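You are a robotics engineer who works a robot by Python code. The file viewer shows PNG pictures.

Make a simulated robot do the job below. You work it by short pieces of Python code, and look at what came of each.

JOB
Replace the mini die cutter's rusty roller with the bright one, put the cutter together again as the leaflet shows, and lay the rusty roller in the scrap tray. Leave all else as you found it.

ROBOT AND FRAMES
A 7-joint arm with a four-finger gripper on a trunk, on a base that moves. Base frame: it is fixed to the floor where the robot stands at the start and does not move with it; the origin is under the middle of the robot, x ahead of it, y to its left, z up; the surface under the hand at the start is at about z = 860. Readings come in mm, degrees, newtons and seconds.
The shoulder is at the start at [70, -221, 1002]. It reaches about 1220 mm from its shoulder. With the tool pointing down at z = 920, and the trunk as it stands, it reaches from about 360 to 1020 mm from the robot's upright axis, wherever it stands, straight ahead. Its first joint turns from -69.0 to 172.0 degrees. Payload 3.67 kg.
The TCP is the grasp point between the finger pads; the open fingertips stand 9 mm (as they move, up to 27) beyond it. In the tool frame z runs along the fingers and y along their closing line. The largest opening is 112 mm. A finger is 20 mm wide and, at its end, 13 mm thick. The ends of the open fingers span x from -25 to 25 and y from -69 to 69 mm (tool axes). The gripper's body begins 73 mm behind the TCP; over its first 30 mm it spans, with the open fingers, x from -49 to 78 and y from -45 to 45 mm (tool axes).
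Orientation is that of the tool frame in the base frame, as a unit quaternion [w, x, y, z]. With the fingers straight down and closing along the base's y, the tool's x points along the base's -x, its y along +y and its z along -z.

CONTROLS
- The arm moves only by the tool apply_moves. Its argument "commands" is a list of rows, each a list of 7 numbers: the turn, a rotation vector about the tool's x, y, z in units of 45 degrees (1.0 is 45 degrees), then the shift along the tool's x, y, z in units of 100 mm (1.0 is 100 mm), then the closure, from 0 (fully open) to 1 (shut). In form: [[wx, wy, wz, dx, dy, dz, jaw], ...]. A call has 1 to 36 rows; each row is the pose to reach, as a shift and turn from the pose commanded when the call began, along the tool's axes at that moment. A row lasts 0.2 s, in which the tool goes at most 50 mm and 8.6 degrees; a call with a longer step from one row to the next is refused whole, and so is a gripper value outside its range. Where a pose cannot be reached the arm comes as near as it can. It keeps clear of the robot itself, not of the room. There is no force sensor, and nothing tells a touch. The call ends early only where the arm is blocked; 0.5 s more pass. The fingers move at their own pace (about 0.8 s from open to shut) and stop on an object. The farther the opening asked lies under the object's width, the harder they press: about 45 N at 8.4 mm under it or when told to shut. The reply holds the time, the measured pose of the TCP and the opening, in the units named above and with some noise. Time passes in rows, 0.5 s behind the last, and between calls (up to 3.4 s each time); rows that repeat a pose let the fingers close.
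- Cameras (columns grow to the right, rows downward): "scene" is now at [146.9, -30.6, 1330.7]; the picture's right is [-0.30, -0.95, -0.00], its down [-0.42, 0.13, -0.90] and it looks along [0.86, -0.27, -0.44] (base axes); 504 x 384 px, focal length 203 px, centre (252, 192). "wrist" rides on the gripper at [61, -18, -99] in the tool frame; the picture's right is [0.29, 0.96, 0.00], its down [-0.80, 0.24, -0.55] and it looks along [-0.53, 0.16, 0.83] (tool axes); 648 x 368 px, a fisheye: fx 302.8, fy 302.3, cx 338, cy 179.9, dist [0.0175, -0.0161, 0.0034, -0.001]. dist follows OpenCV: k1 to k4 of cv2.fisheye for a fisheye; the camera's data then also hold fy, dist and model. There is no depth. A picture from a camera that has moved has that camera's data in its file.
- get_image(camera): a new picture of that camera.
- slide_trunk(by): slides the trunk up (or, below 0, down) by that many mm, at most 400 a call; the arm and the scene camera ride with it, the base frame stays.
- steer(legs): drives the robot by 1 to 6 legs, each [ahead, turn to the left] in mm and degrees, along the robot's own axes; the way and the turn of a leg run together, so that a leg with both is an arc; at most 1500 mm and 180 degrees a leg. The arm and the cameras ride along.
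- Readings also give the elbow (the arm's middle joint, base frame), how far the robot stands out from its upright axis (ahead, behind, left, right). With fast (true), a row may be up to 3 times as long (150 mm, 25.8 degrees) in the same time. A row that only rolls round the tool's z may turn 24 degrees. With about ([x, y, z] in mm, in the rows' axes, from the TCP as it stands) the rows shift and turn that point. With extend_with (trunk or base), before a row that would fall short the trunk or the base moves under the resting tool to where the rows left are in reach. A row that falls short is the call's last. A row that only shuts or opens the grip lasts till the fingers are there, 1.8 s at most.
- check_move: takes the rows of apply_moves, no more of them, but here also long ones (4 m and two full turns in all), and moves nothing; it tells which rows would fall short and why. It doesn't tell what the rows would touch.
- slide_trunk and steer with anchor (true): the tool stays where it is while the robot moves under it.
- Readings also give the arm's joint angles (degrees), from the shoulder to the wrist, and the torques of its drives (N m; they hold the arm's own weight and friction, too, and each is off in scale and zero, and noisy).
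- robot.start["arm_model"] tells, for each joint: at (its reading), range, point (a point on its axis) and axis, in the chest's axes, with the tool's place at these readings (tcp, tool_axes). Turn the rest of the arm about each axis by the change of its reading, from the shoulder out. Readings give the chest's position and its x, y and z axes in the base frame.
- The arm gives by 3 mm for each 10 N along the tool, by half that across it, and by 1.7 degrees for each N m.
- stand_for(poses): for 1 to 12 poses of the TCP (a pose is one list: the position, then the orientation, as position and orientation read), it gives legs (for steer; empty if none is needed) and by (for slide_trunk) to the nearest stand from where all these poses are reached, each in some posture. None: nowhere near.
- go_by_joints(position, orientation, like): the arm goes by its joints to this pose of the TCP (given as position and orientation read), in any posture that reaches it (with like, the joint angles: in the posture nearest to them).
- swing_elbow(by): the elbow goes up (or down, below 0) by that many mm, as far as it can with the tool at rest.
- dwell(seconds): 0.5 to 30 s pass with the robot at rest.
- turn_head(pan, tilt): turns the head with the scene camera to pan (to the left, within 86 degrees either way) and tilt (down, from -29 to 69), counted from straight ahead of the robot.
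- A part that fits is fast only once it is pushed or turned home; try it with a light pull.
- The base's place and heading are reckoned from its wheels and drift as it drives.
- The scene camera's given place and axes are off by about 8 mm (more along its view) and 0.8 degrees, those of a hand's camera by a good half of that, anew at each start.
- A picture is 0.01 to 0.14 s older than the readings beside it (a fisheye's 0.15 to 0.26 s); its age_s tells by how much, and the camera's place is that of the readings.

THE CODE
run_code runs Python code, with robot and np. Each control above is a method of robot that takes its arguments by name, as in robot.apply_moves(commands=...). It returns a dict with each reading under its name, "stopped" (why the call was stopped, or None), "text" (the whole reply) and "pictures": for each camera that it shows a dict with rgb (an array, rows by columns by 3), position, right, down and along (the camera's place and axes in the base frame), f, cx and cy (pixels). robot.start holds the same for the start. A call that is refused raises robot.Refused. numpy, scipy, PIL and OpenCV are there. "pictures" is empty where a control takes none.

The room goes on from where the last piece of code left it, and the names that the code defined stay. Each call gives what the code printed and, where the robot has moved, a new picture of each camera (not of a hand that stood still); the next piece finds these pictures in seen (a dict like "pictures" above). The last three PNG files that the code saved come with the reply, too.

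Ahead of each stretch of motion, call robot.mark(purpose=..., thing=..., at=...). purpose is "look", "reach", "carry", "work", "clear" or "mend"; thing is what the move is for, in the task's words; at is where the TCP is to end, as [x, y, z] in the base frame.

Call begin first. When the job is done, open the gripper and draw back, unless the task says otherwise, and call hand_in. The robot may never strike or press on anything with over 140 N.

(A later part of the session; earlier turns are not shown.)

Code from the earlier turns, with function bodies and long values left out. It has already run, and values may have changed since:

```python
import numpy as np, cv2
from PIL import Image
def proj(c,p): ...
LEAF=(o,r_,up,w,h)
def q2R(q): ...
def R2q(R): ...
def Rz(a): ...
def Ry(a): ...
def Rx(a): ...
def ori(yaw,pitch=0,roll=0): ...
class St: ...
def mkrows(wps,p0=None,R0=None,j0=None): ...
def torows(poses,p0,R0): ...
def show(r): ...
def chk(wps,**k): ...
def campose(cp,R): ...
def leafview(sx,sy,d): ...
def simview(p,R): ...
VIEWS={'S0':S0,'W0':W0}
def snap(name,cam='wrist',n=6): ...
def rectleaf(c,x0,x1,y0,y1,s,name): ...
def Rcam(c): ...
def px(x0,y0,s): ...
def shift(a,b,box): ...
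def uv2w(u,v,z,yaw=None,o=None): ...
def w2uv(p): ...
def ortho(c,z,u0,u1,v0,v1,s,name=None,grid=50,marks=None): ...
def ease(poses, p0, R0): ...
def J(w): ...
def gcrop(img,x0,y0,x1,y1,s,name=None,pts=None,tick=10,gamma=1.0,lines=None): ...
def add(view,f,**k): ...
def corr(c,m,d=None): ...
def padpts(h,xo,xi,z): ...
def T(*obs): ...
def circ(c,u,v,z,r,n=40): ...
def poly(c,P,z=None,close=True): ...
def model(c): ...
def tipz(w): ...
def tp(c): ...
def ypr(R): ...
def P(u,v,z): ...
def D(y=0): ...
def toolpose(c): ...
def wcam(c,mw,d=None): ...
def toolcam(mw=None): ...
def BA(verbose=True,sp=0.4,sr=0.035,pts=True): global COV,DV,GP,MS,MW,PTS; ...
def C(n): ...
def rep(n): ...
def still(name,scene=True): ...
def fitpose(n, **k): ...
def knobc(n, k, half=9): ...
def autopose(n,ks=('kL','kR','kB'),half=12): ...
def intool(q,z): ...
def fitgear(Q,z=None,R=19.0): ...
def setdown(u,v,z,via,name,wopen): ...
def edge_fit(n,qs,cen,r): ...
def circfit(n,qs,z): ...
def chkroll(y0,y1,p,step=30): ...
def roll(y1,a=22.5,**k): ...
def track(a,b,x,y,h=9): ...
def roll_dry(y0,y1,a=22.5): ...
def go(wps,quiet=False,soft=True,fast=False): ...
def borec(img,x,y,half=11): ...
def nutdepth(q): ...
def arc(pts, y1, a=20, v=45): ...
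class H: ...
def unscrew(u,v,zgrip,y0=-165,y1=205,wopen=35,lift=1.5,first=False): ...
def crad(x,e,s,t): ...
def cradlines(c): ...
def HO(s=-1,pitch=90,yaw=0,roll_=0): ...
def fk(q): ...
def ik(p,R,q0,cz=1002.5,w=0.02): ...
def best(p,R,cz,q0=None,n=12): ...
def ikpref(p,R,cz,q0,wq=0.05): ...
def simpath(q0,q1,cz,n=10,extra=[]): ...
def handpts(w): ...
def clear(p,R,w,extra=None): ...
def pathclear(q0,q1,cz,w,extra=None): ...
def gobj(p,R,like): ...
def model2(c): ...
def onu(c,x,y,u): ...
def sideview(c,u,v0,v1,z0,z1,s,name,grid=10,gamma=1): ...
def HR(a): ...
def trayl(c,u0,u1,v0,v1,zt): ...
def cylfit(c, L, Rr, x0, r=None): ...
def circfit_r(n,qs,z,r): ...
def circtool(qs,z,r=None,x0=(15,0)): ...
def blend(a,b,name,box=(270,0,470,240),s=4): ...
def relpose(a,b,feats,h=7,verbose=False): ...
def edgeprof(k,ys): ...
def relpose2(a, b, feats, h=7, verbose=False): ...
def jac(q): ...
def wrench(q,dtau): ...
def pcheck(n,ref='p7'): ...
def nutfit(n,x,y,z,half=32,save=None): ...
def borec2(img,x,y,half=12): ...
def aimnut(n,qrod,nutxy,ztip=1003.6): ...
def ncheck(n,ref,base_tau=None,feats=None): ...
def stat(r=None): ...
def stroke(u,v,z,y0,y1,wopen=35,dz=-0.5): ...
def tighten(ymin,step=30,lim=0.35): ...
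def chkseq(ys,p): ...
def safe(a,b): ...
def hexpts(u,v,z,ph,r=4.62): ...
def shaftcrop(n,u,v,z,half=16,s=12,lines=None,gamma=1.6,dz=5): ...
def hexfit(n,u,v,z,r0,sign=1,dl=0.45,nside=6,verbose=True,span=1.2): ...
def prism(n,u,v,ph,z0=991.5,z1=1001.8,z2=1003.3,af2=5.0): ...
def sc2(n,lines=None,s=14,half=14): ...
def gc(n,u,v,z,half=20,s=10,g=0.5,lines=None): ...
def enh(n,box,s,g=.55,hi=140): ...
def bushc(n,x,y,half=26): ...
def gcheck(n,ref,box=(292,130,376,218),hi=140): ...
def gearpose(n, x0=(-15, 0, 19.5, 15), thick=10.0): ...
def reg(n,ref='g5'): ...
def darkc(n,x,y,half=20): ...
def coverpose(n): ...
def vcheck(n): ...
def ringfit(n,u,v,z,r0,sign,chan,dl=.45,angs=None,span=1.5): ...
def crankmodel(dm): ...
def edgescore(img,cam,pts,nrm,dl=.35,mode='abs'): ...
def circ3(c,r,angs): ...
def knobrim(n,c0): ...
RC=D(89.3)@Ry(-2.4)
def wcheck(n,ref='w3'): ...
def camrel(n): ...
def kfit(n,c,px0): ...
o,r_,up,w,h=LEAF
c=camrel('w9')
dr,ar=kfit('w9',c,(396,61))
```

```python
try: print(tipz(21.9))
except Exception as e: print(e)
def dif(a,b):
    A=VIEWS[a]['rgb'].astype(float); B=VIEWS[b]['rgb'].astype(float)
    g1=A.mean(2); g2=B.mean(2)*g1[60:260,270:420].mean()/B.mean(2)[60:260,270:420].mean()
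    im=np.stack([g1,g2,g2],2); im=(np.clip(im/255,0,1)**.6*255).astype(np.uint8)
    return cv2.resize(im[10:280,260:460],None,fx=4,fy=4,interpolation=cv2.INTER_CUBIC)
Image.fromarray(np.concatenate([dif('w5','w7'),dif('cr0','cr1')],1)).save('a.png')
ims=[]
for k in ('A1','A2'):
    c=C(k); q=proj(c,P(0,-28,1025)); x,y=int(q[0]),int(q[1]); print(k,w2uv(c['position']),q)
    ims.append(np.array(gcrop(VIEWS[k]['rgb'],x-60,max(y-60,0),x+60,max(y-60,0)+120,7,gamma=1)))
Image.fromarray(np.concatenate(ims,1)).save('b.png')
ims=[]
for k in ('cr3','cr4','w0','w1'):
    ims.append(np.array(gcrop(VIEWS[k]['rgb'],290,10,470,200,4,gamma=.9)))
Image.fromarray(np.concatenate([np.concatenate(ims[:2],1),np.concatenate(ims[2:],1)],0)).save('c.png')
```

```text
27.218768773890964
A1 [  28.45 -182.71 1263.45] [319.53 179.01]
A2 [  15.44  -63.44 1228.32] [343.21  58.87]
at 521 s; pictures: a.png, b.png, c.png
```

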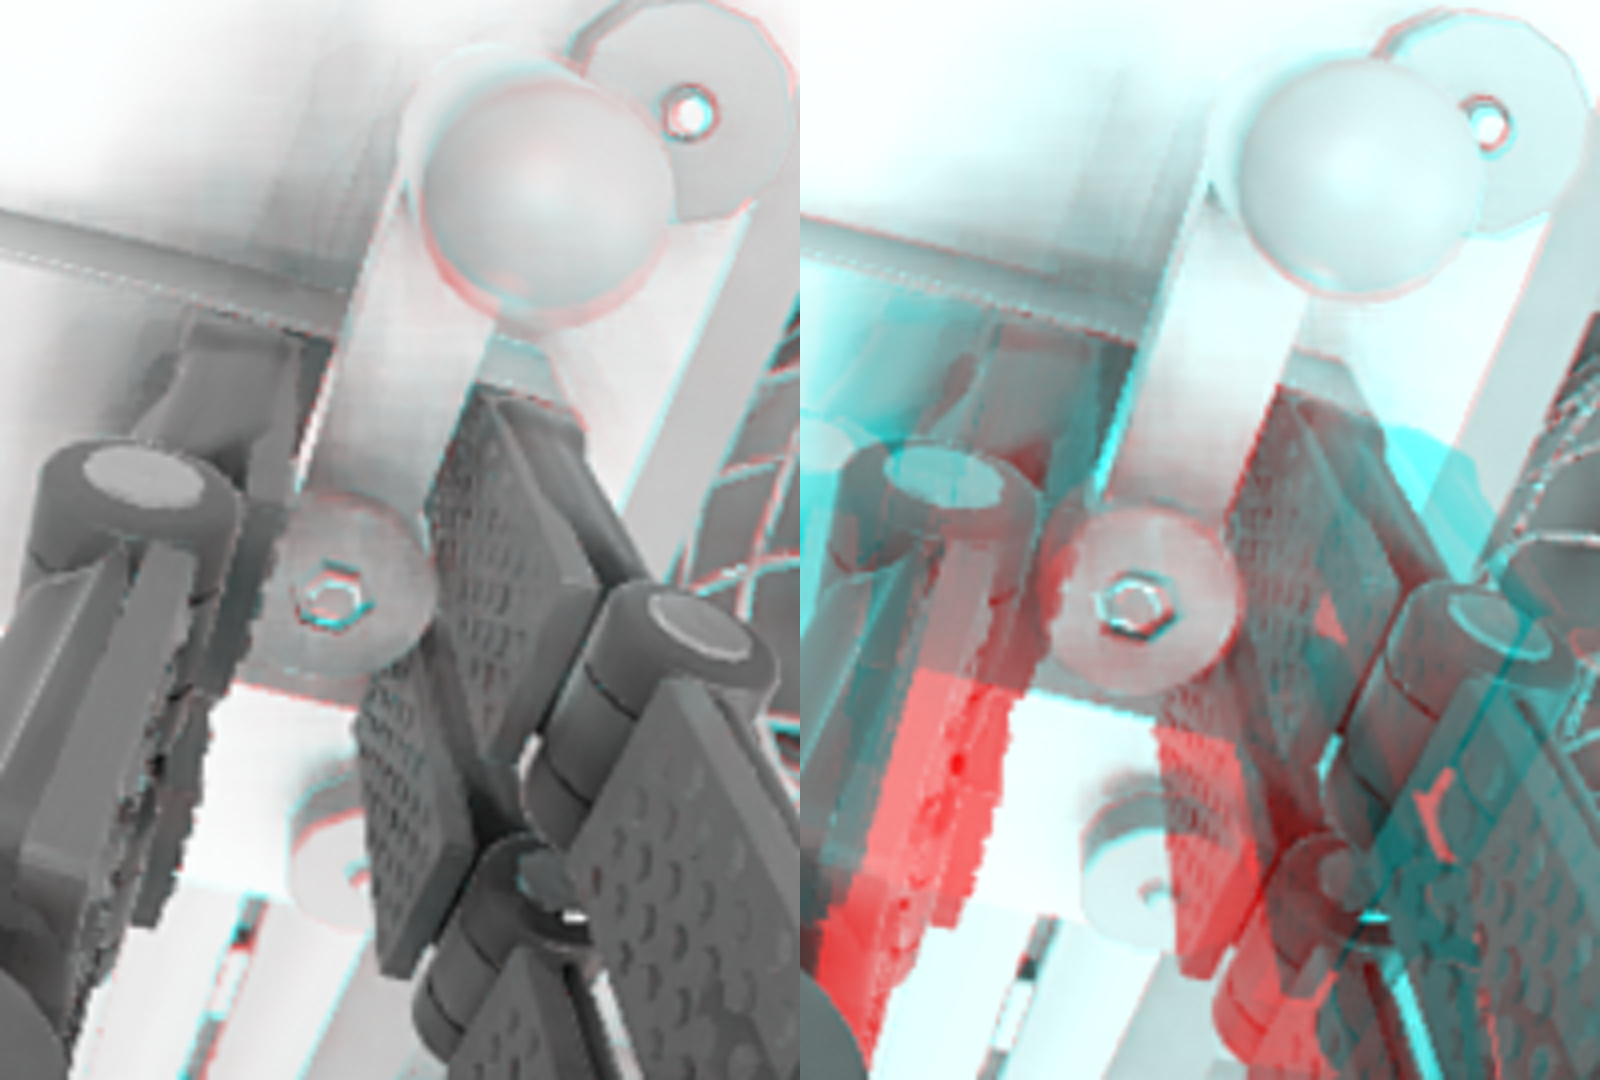

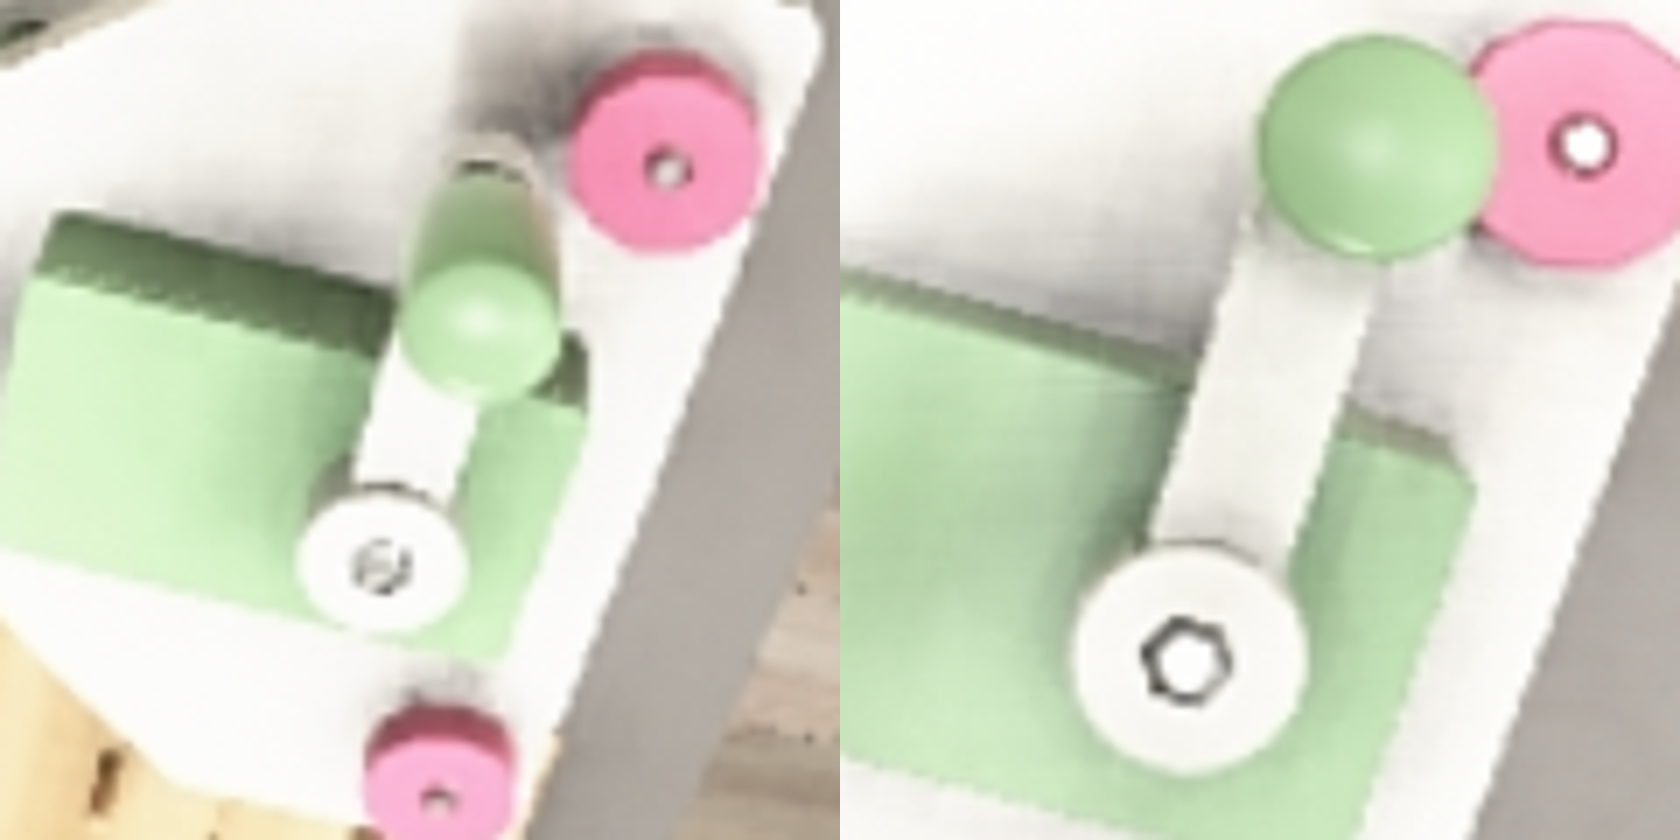

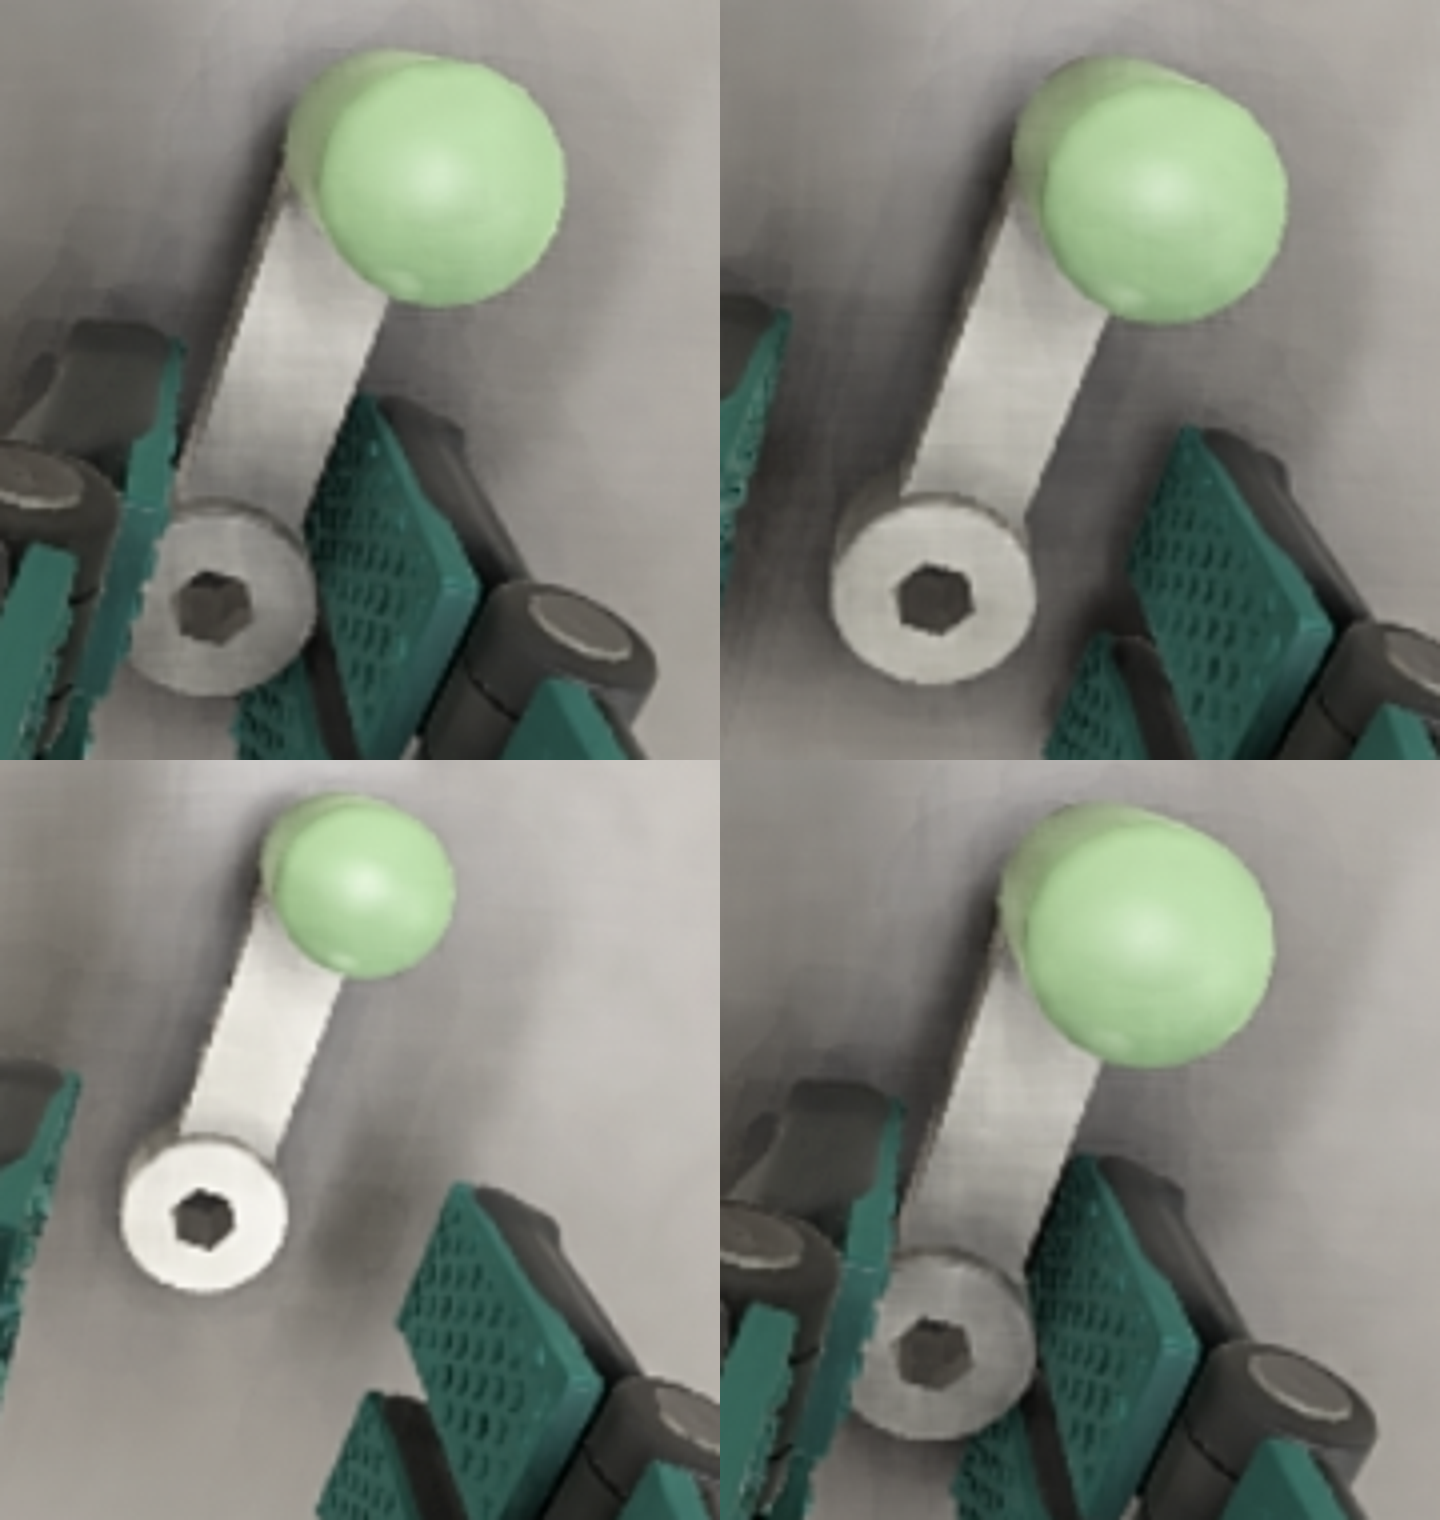

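```python
go([dict(p=P(0.0,-1.2,1037.4),R=RC,v=12)],quiet=True)
robot.mark(purpose='clear',thing='crank',at=[float(x) for x in P(0,-1.2,1110)])
go([dict(p=P(0.0,-1.2,1037.9),R=RC,j=J(44),jnow=True,n=1)],quiet=True)
stat(); wcheck('x0',ref='cr0')
c=camrel('x0'); dr,ar=kfit('x0',c,(397,57)); print(ar,np.round(w2uv(c['position']+dr*11/np.sin(np.arctan(ar))),2))
Image.fromarray(np.concatenate([np.array(gcrop(VIEWS[k]['rgb'],290,10,470,200,4,gamma=.9)) for k in ('cr0','x0')],1)).save('a.png')
```

```text
t 521.9 uvz [  -0.05   -0.85 1037.4 ] zerr -0.5 open 44.6 rot err z 0.05 tau7 0.47 q [115.5, 19.6, 48.3, 104.2, -68.3, -52.9, -45.0] tau1 48.22
x0 actual uvz [   0.16   -0.92 1037.19] cmd [  -0.    -1.2 1037.9] ypr [89.36 -0.05  2.57] open 43.9 tau [48.68  3.25 14.02 -7.81 -0.02  0.88  0.49]
(array([ 2.99,  0.7 , -0.35]), array([-0.19,  0.65, -0.01]))
cr2 -> x0 n 11 dpos uvz [  0.17  -0.6  -32.88] rot uvz [ 2.47  0.08 -0.68] med 0.04
cr2 -> x0 n 11 dpos uvz [  0.17  -0.6  -32.88] rot uvz [ 2.47  0.08 -0.68] med 0.04
0.10196815509776444 [  -3.99  -54.76 1034.53]
at 522 s; pictures: scene, wrist, b.png, a.png
```

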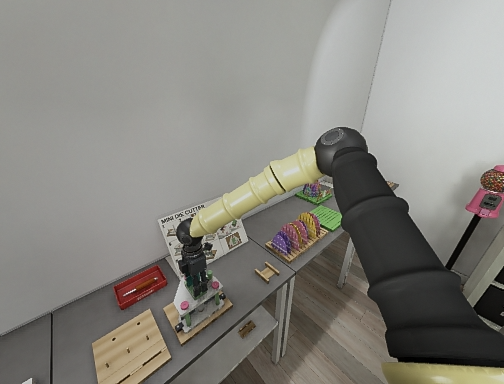

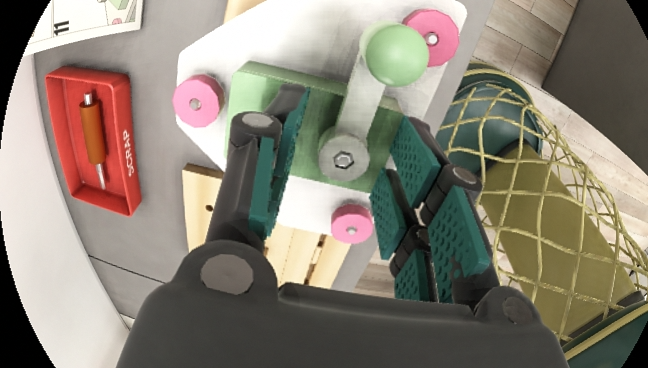

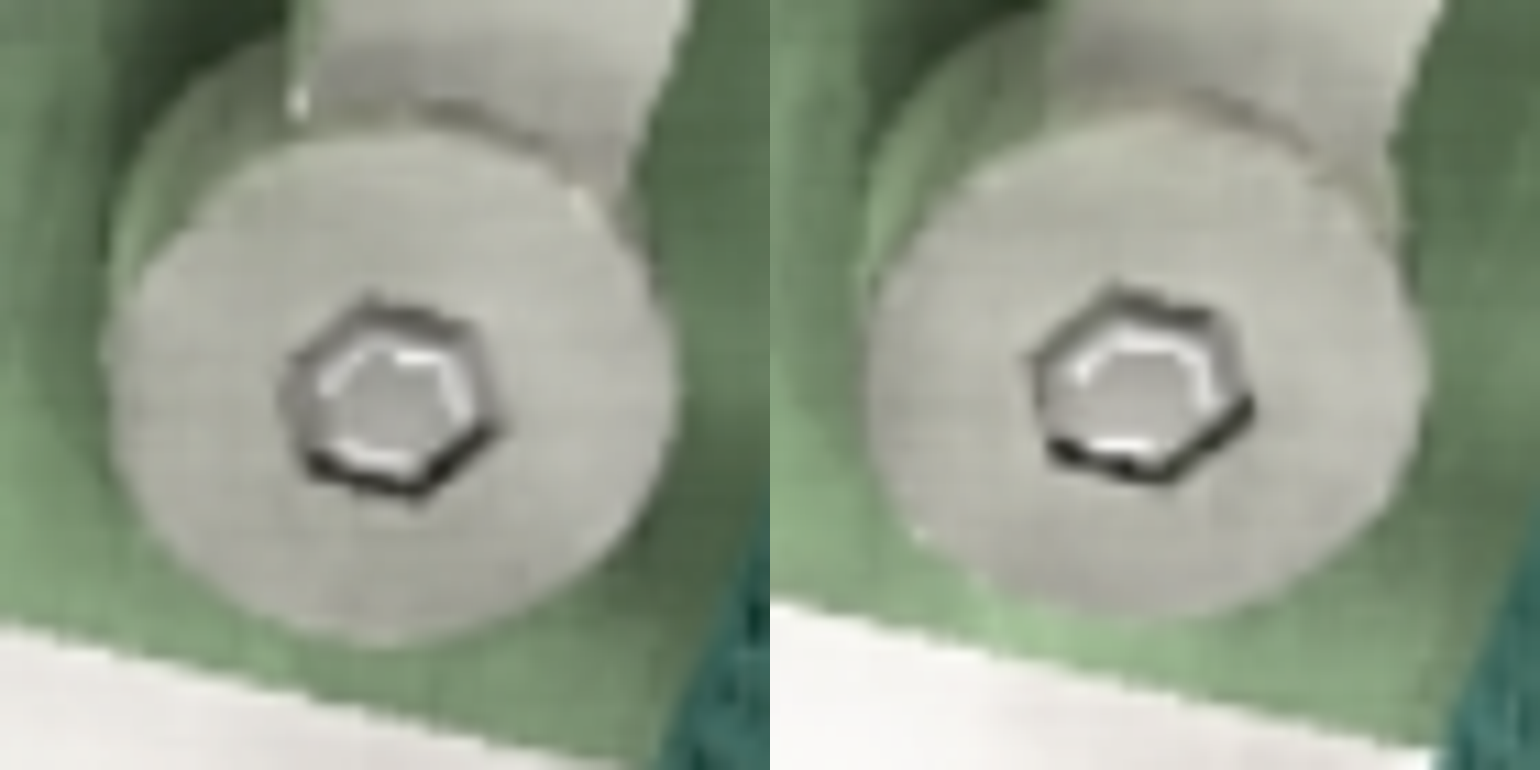

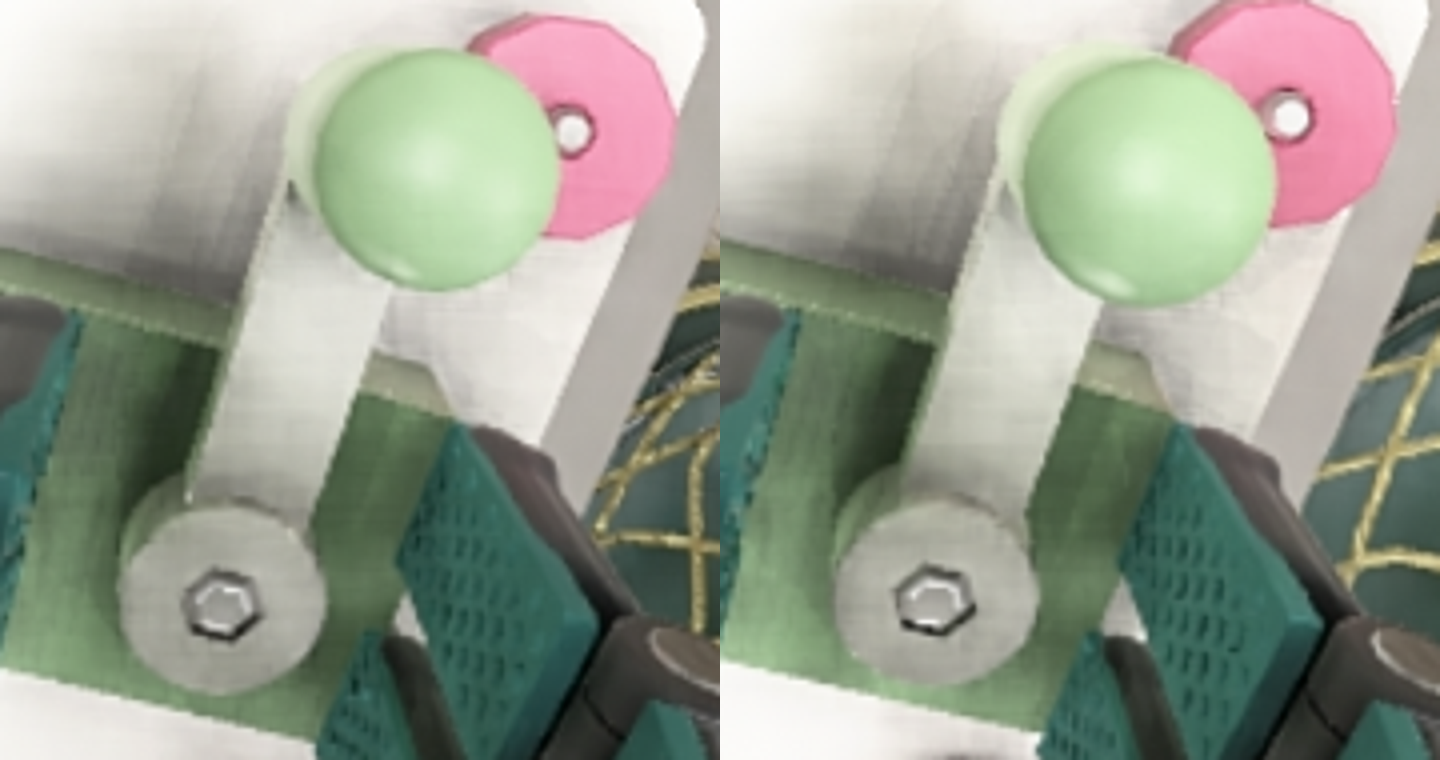

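```python
end=P(-140,-10,1120)
robot.mark(purpose='clear',thing='crank',at=[float(x) for x in end])
wps=[dict(p=P(0,-1.0,1085),R=RC,v=28),dict(p=P(-20,-2,1108),R=D(89.3),j=J(60),v=40),dict(p=end,R=D(89.3),j=0.0,v=42)]
r=go(wps,quiet=True); stat()
c=snap('z0'); cs=snap('z0s','scene')
Image.fromarray(np.clip(c['rgb'],0,255).astype(np.uint8)).resize((1620,920),Image.LANCZOS).save('a.png')
S0=VIEWS['S0']
Image.fromarray(np.clip(cs['rgb'],0,255).astype(np.uint8)[170:384,70:400]).resize((1650,1070),Image.LANCZOS).save('b.png')
Image.fromarray(np.clip(S0['rgb'],0,255).astype(np.uint8)).resize((1512,1152),Image.LANCZOS).save('c.png')
```

```text
t 524.3 uvz [-141.02   -9.42 1119.2 ] zerr -0.8 open 112.0 rot err z 0.05 tau7 0.48 q [128.9, 28.4, 46.7, 124.8, -70.4, -55.0, -36.0] tau1 40.64
at 524 s; pictures: scene, wrist, a.png, b.png, c.png
```

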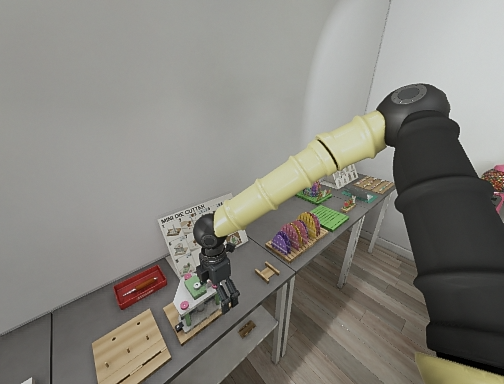

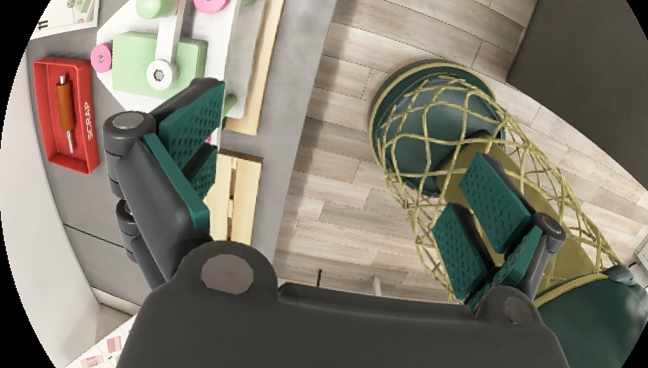

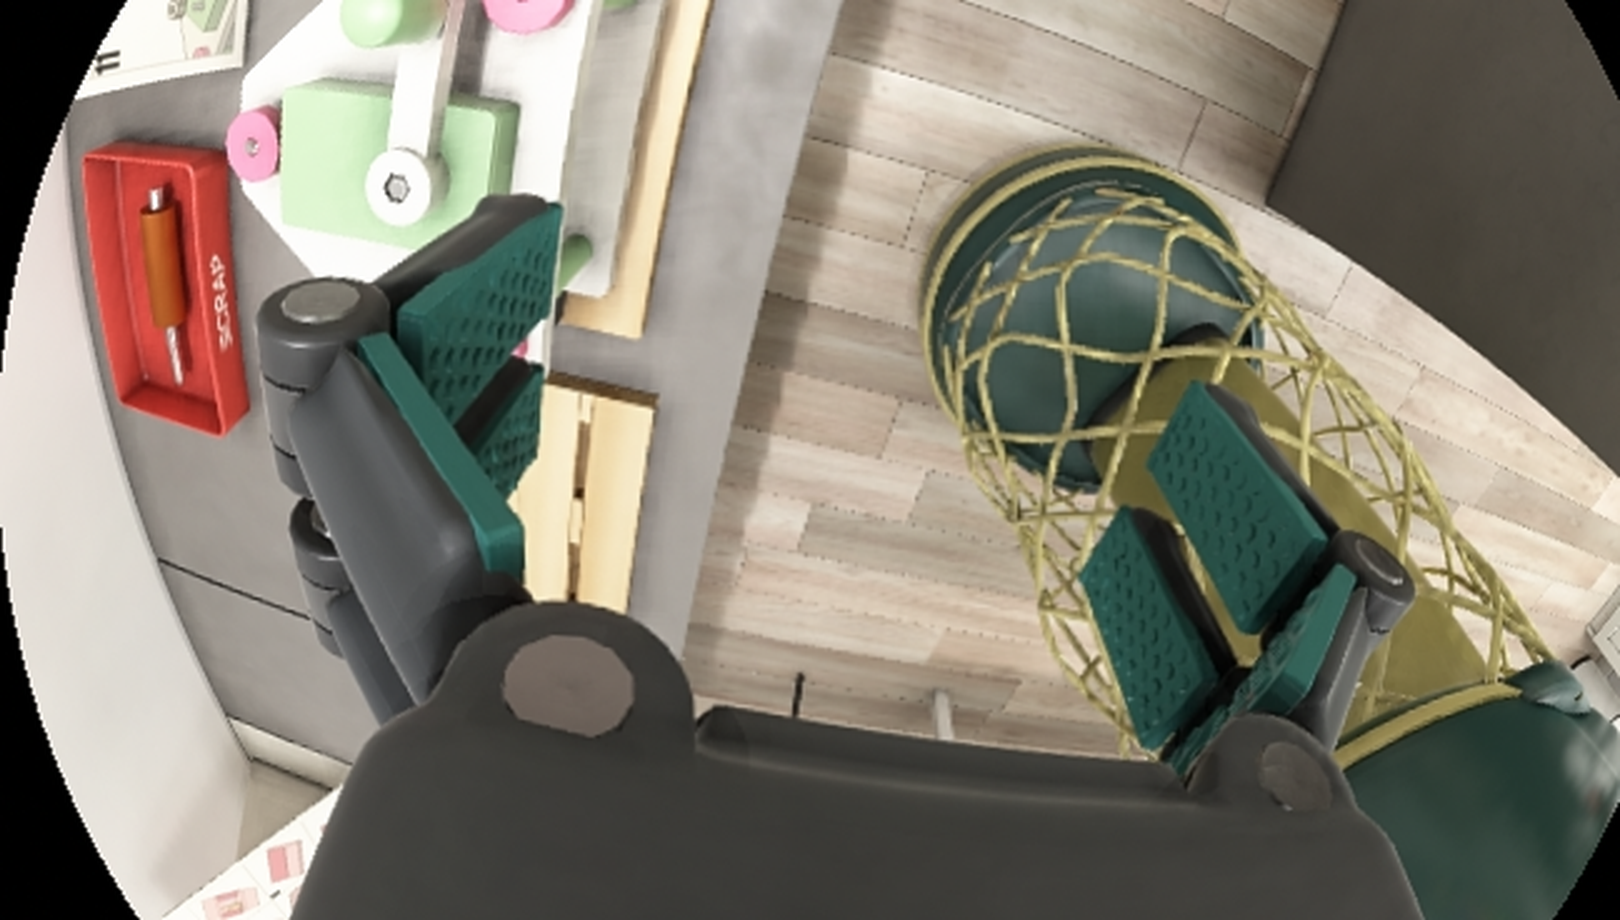

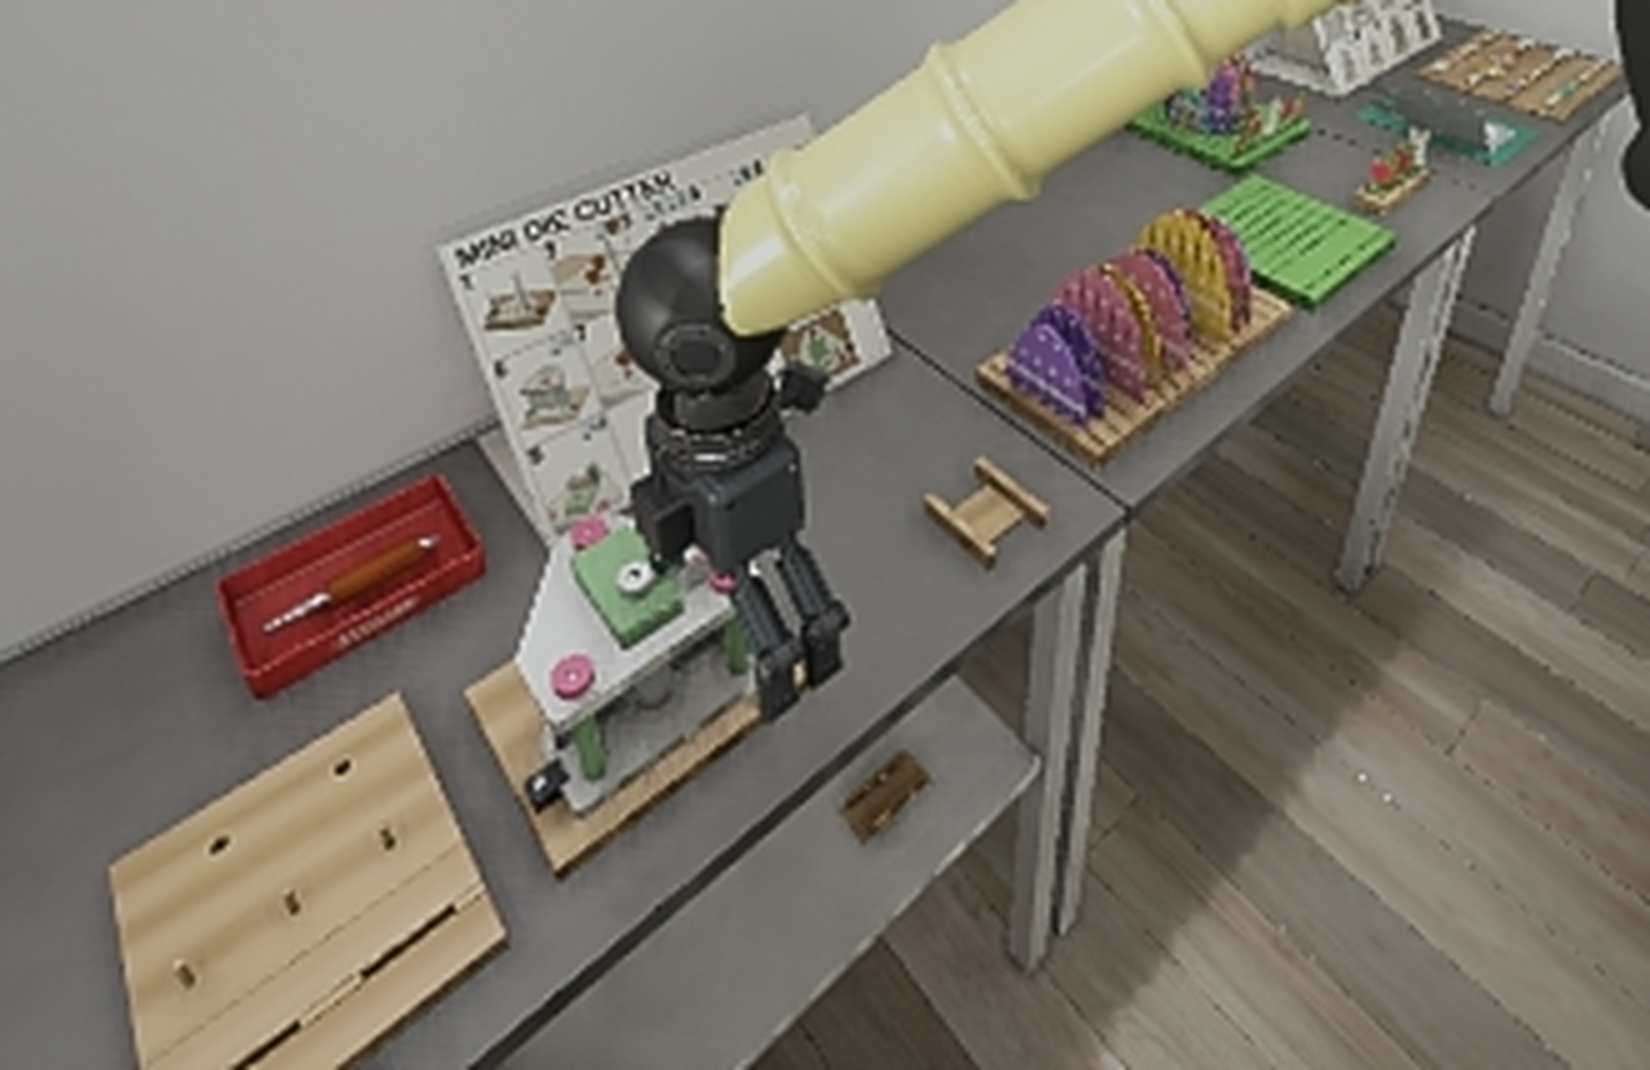

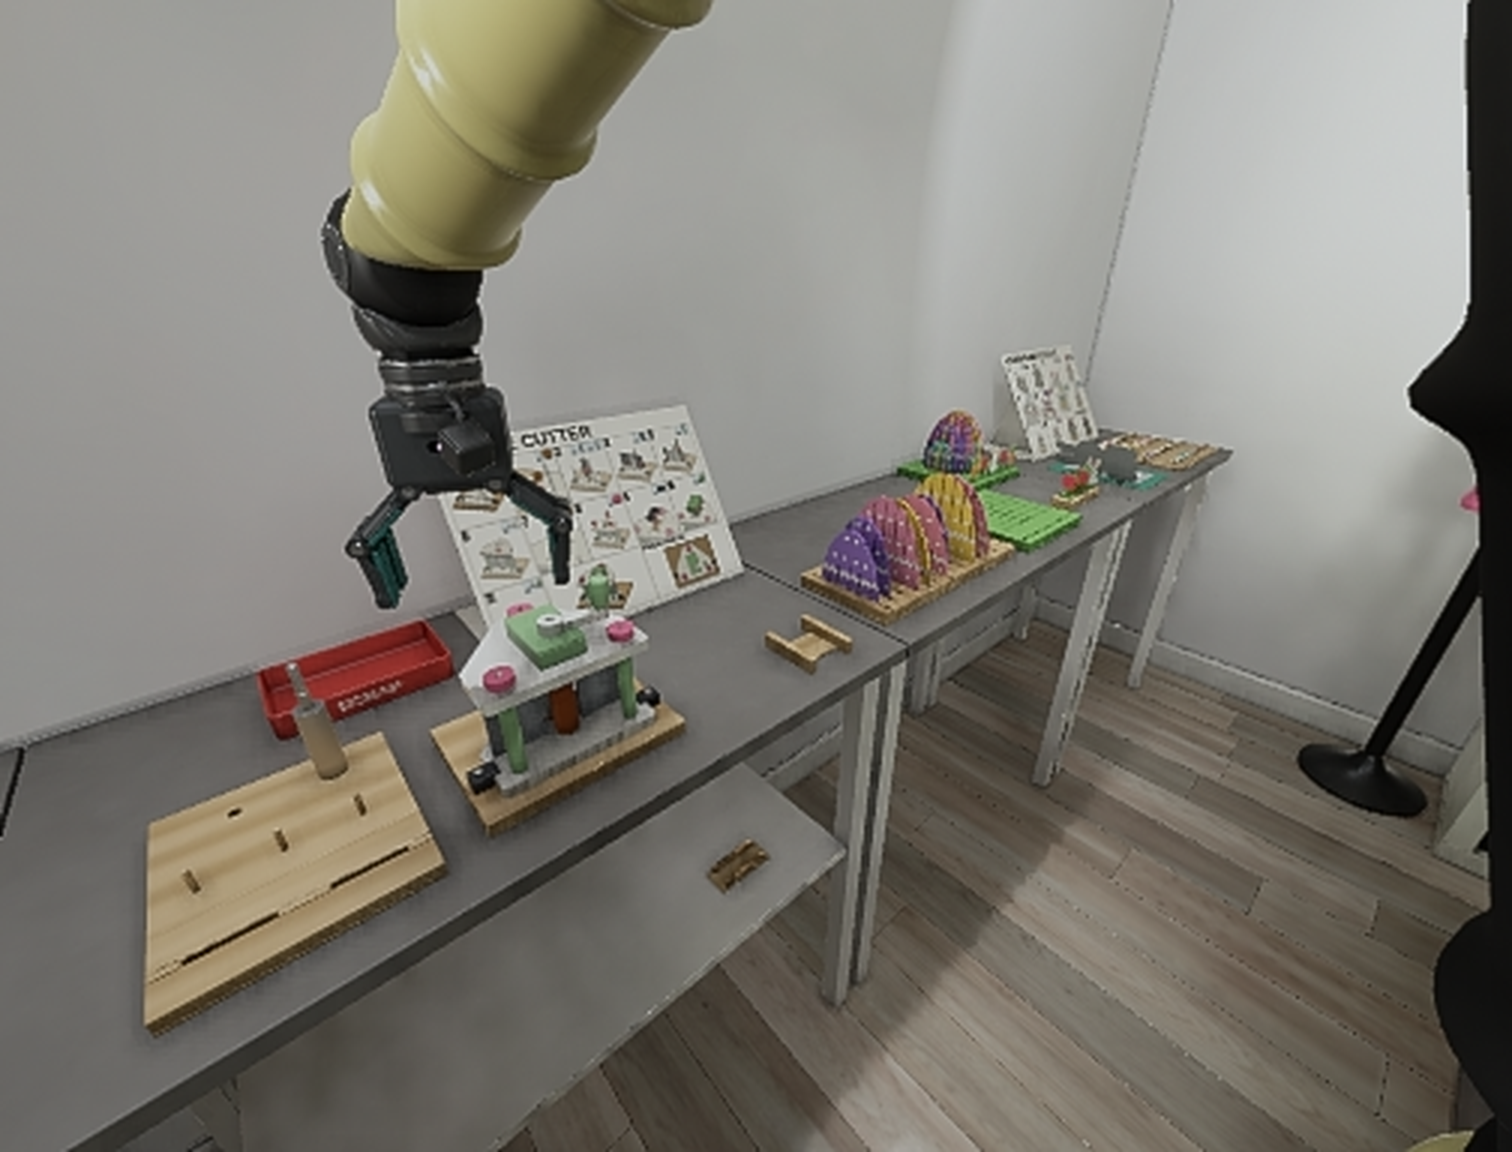

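Request:
hand_in()

```text
Handed in.
```

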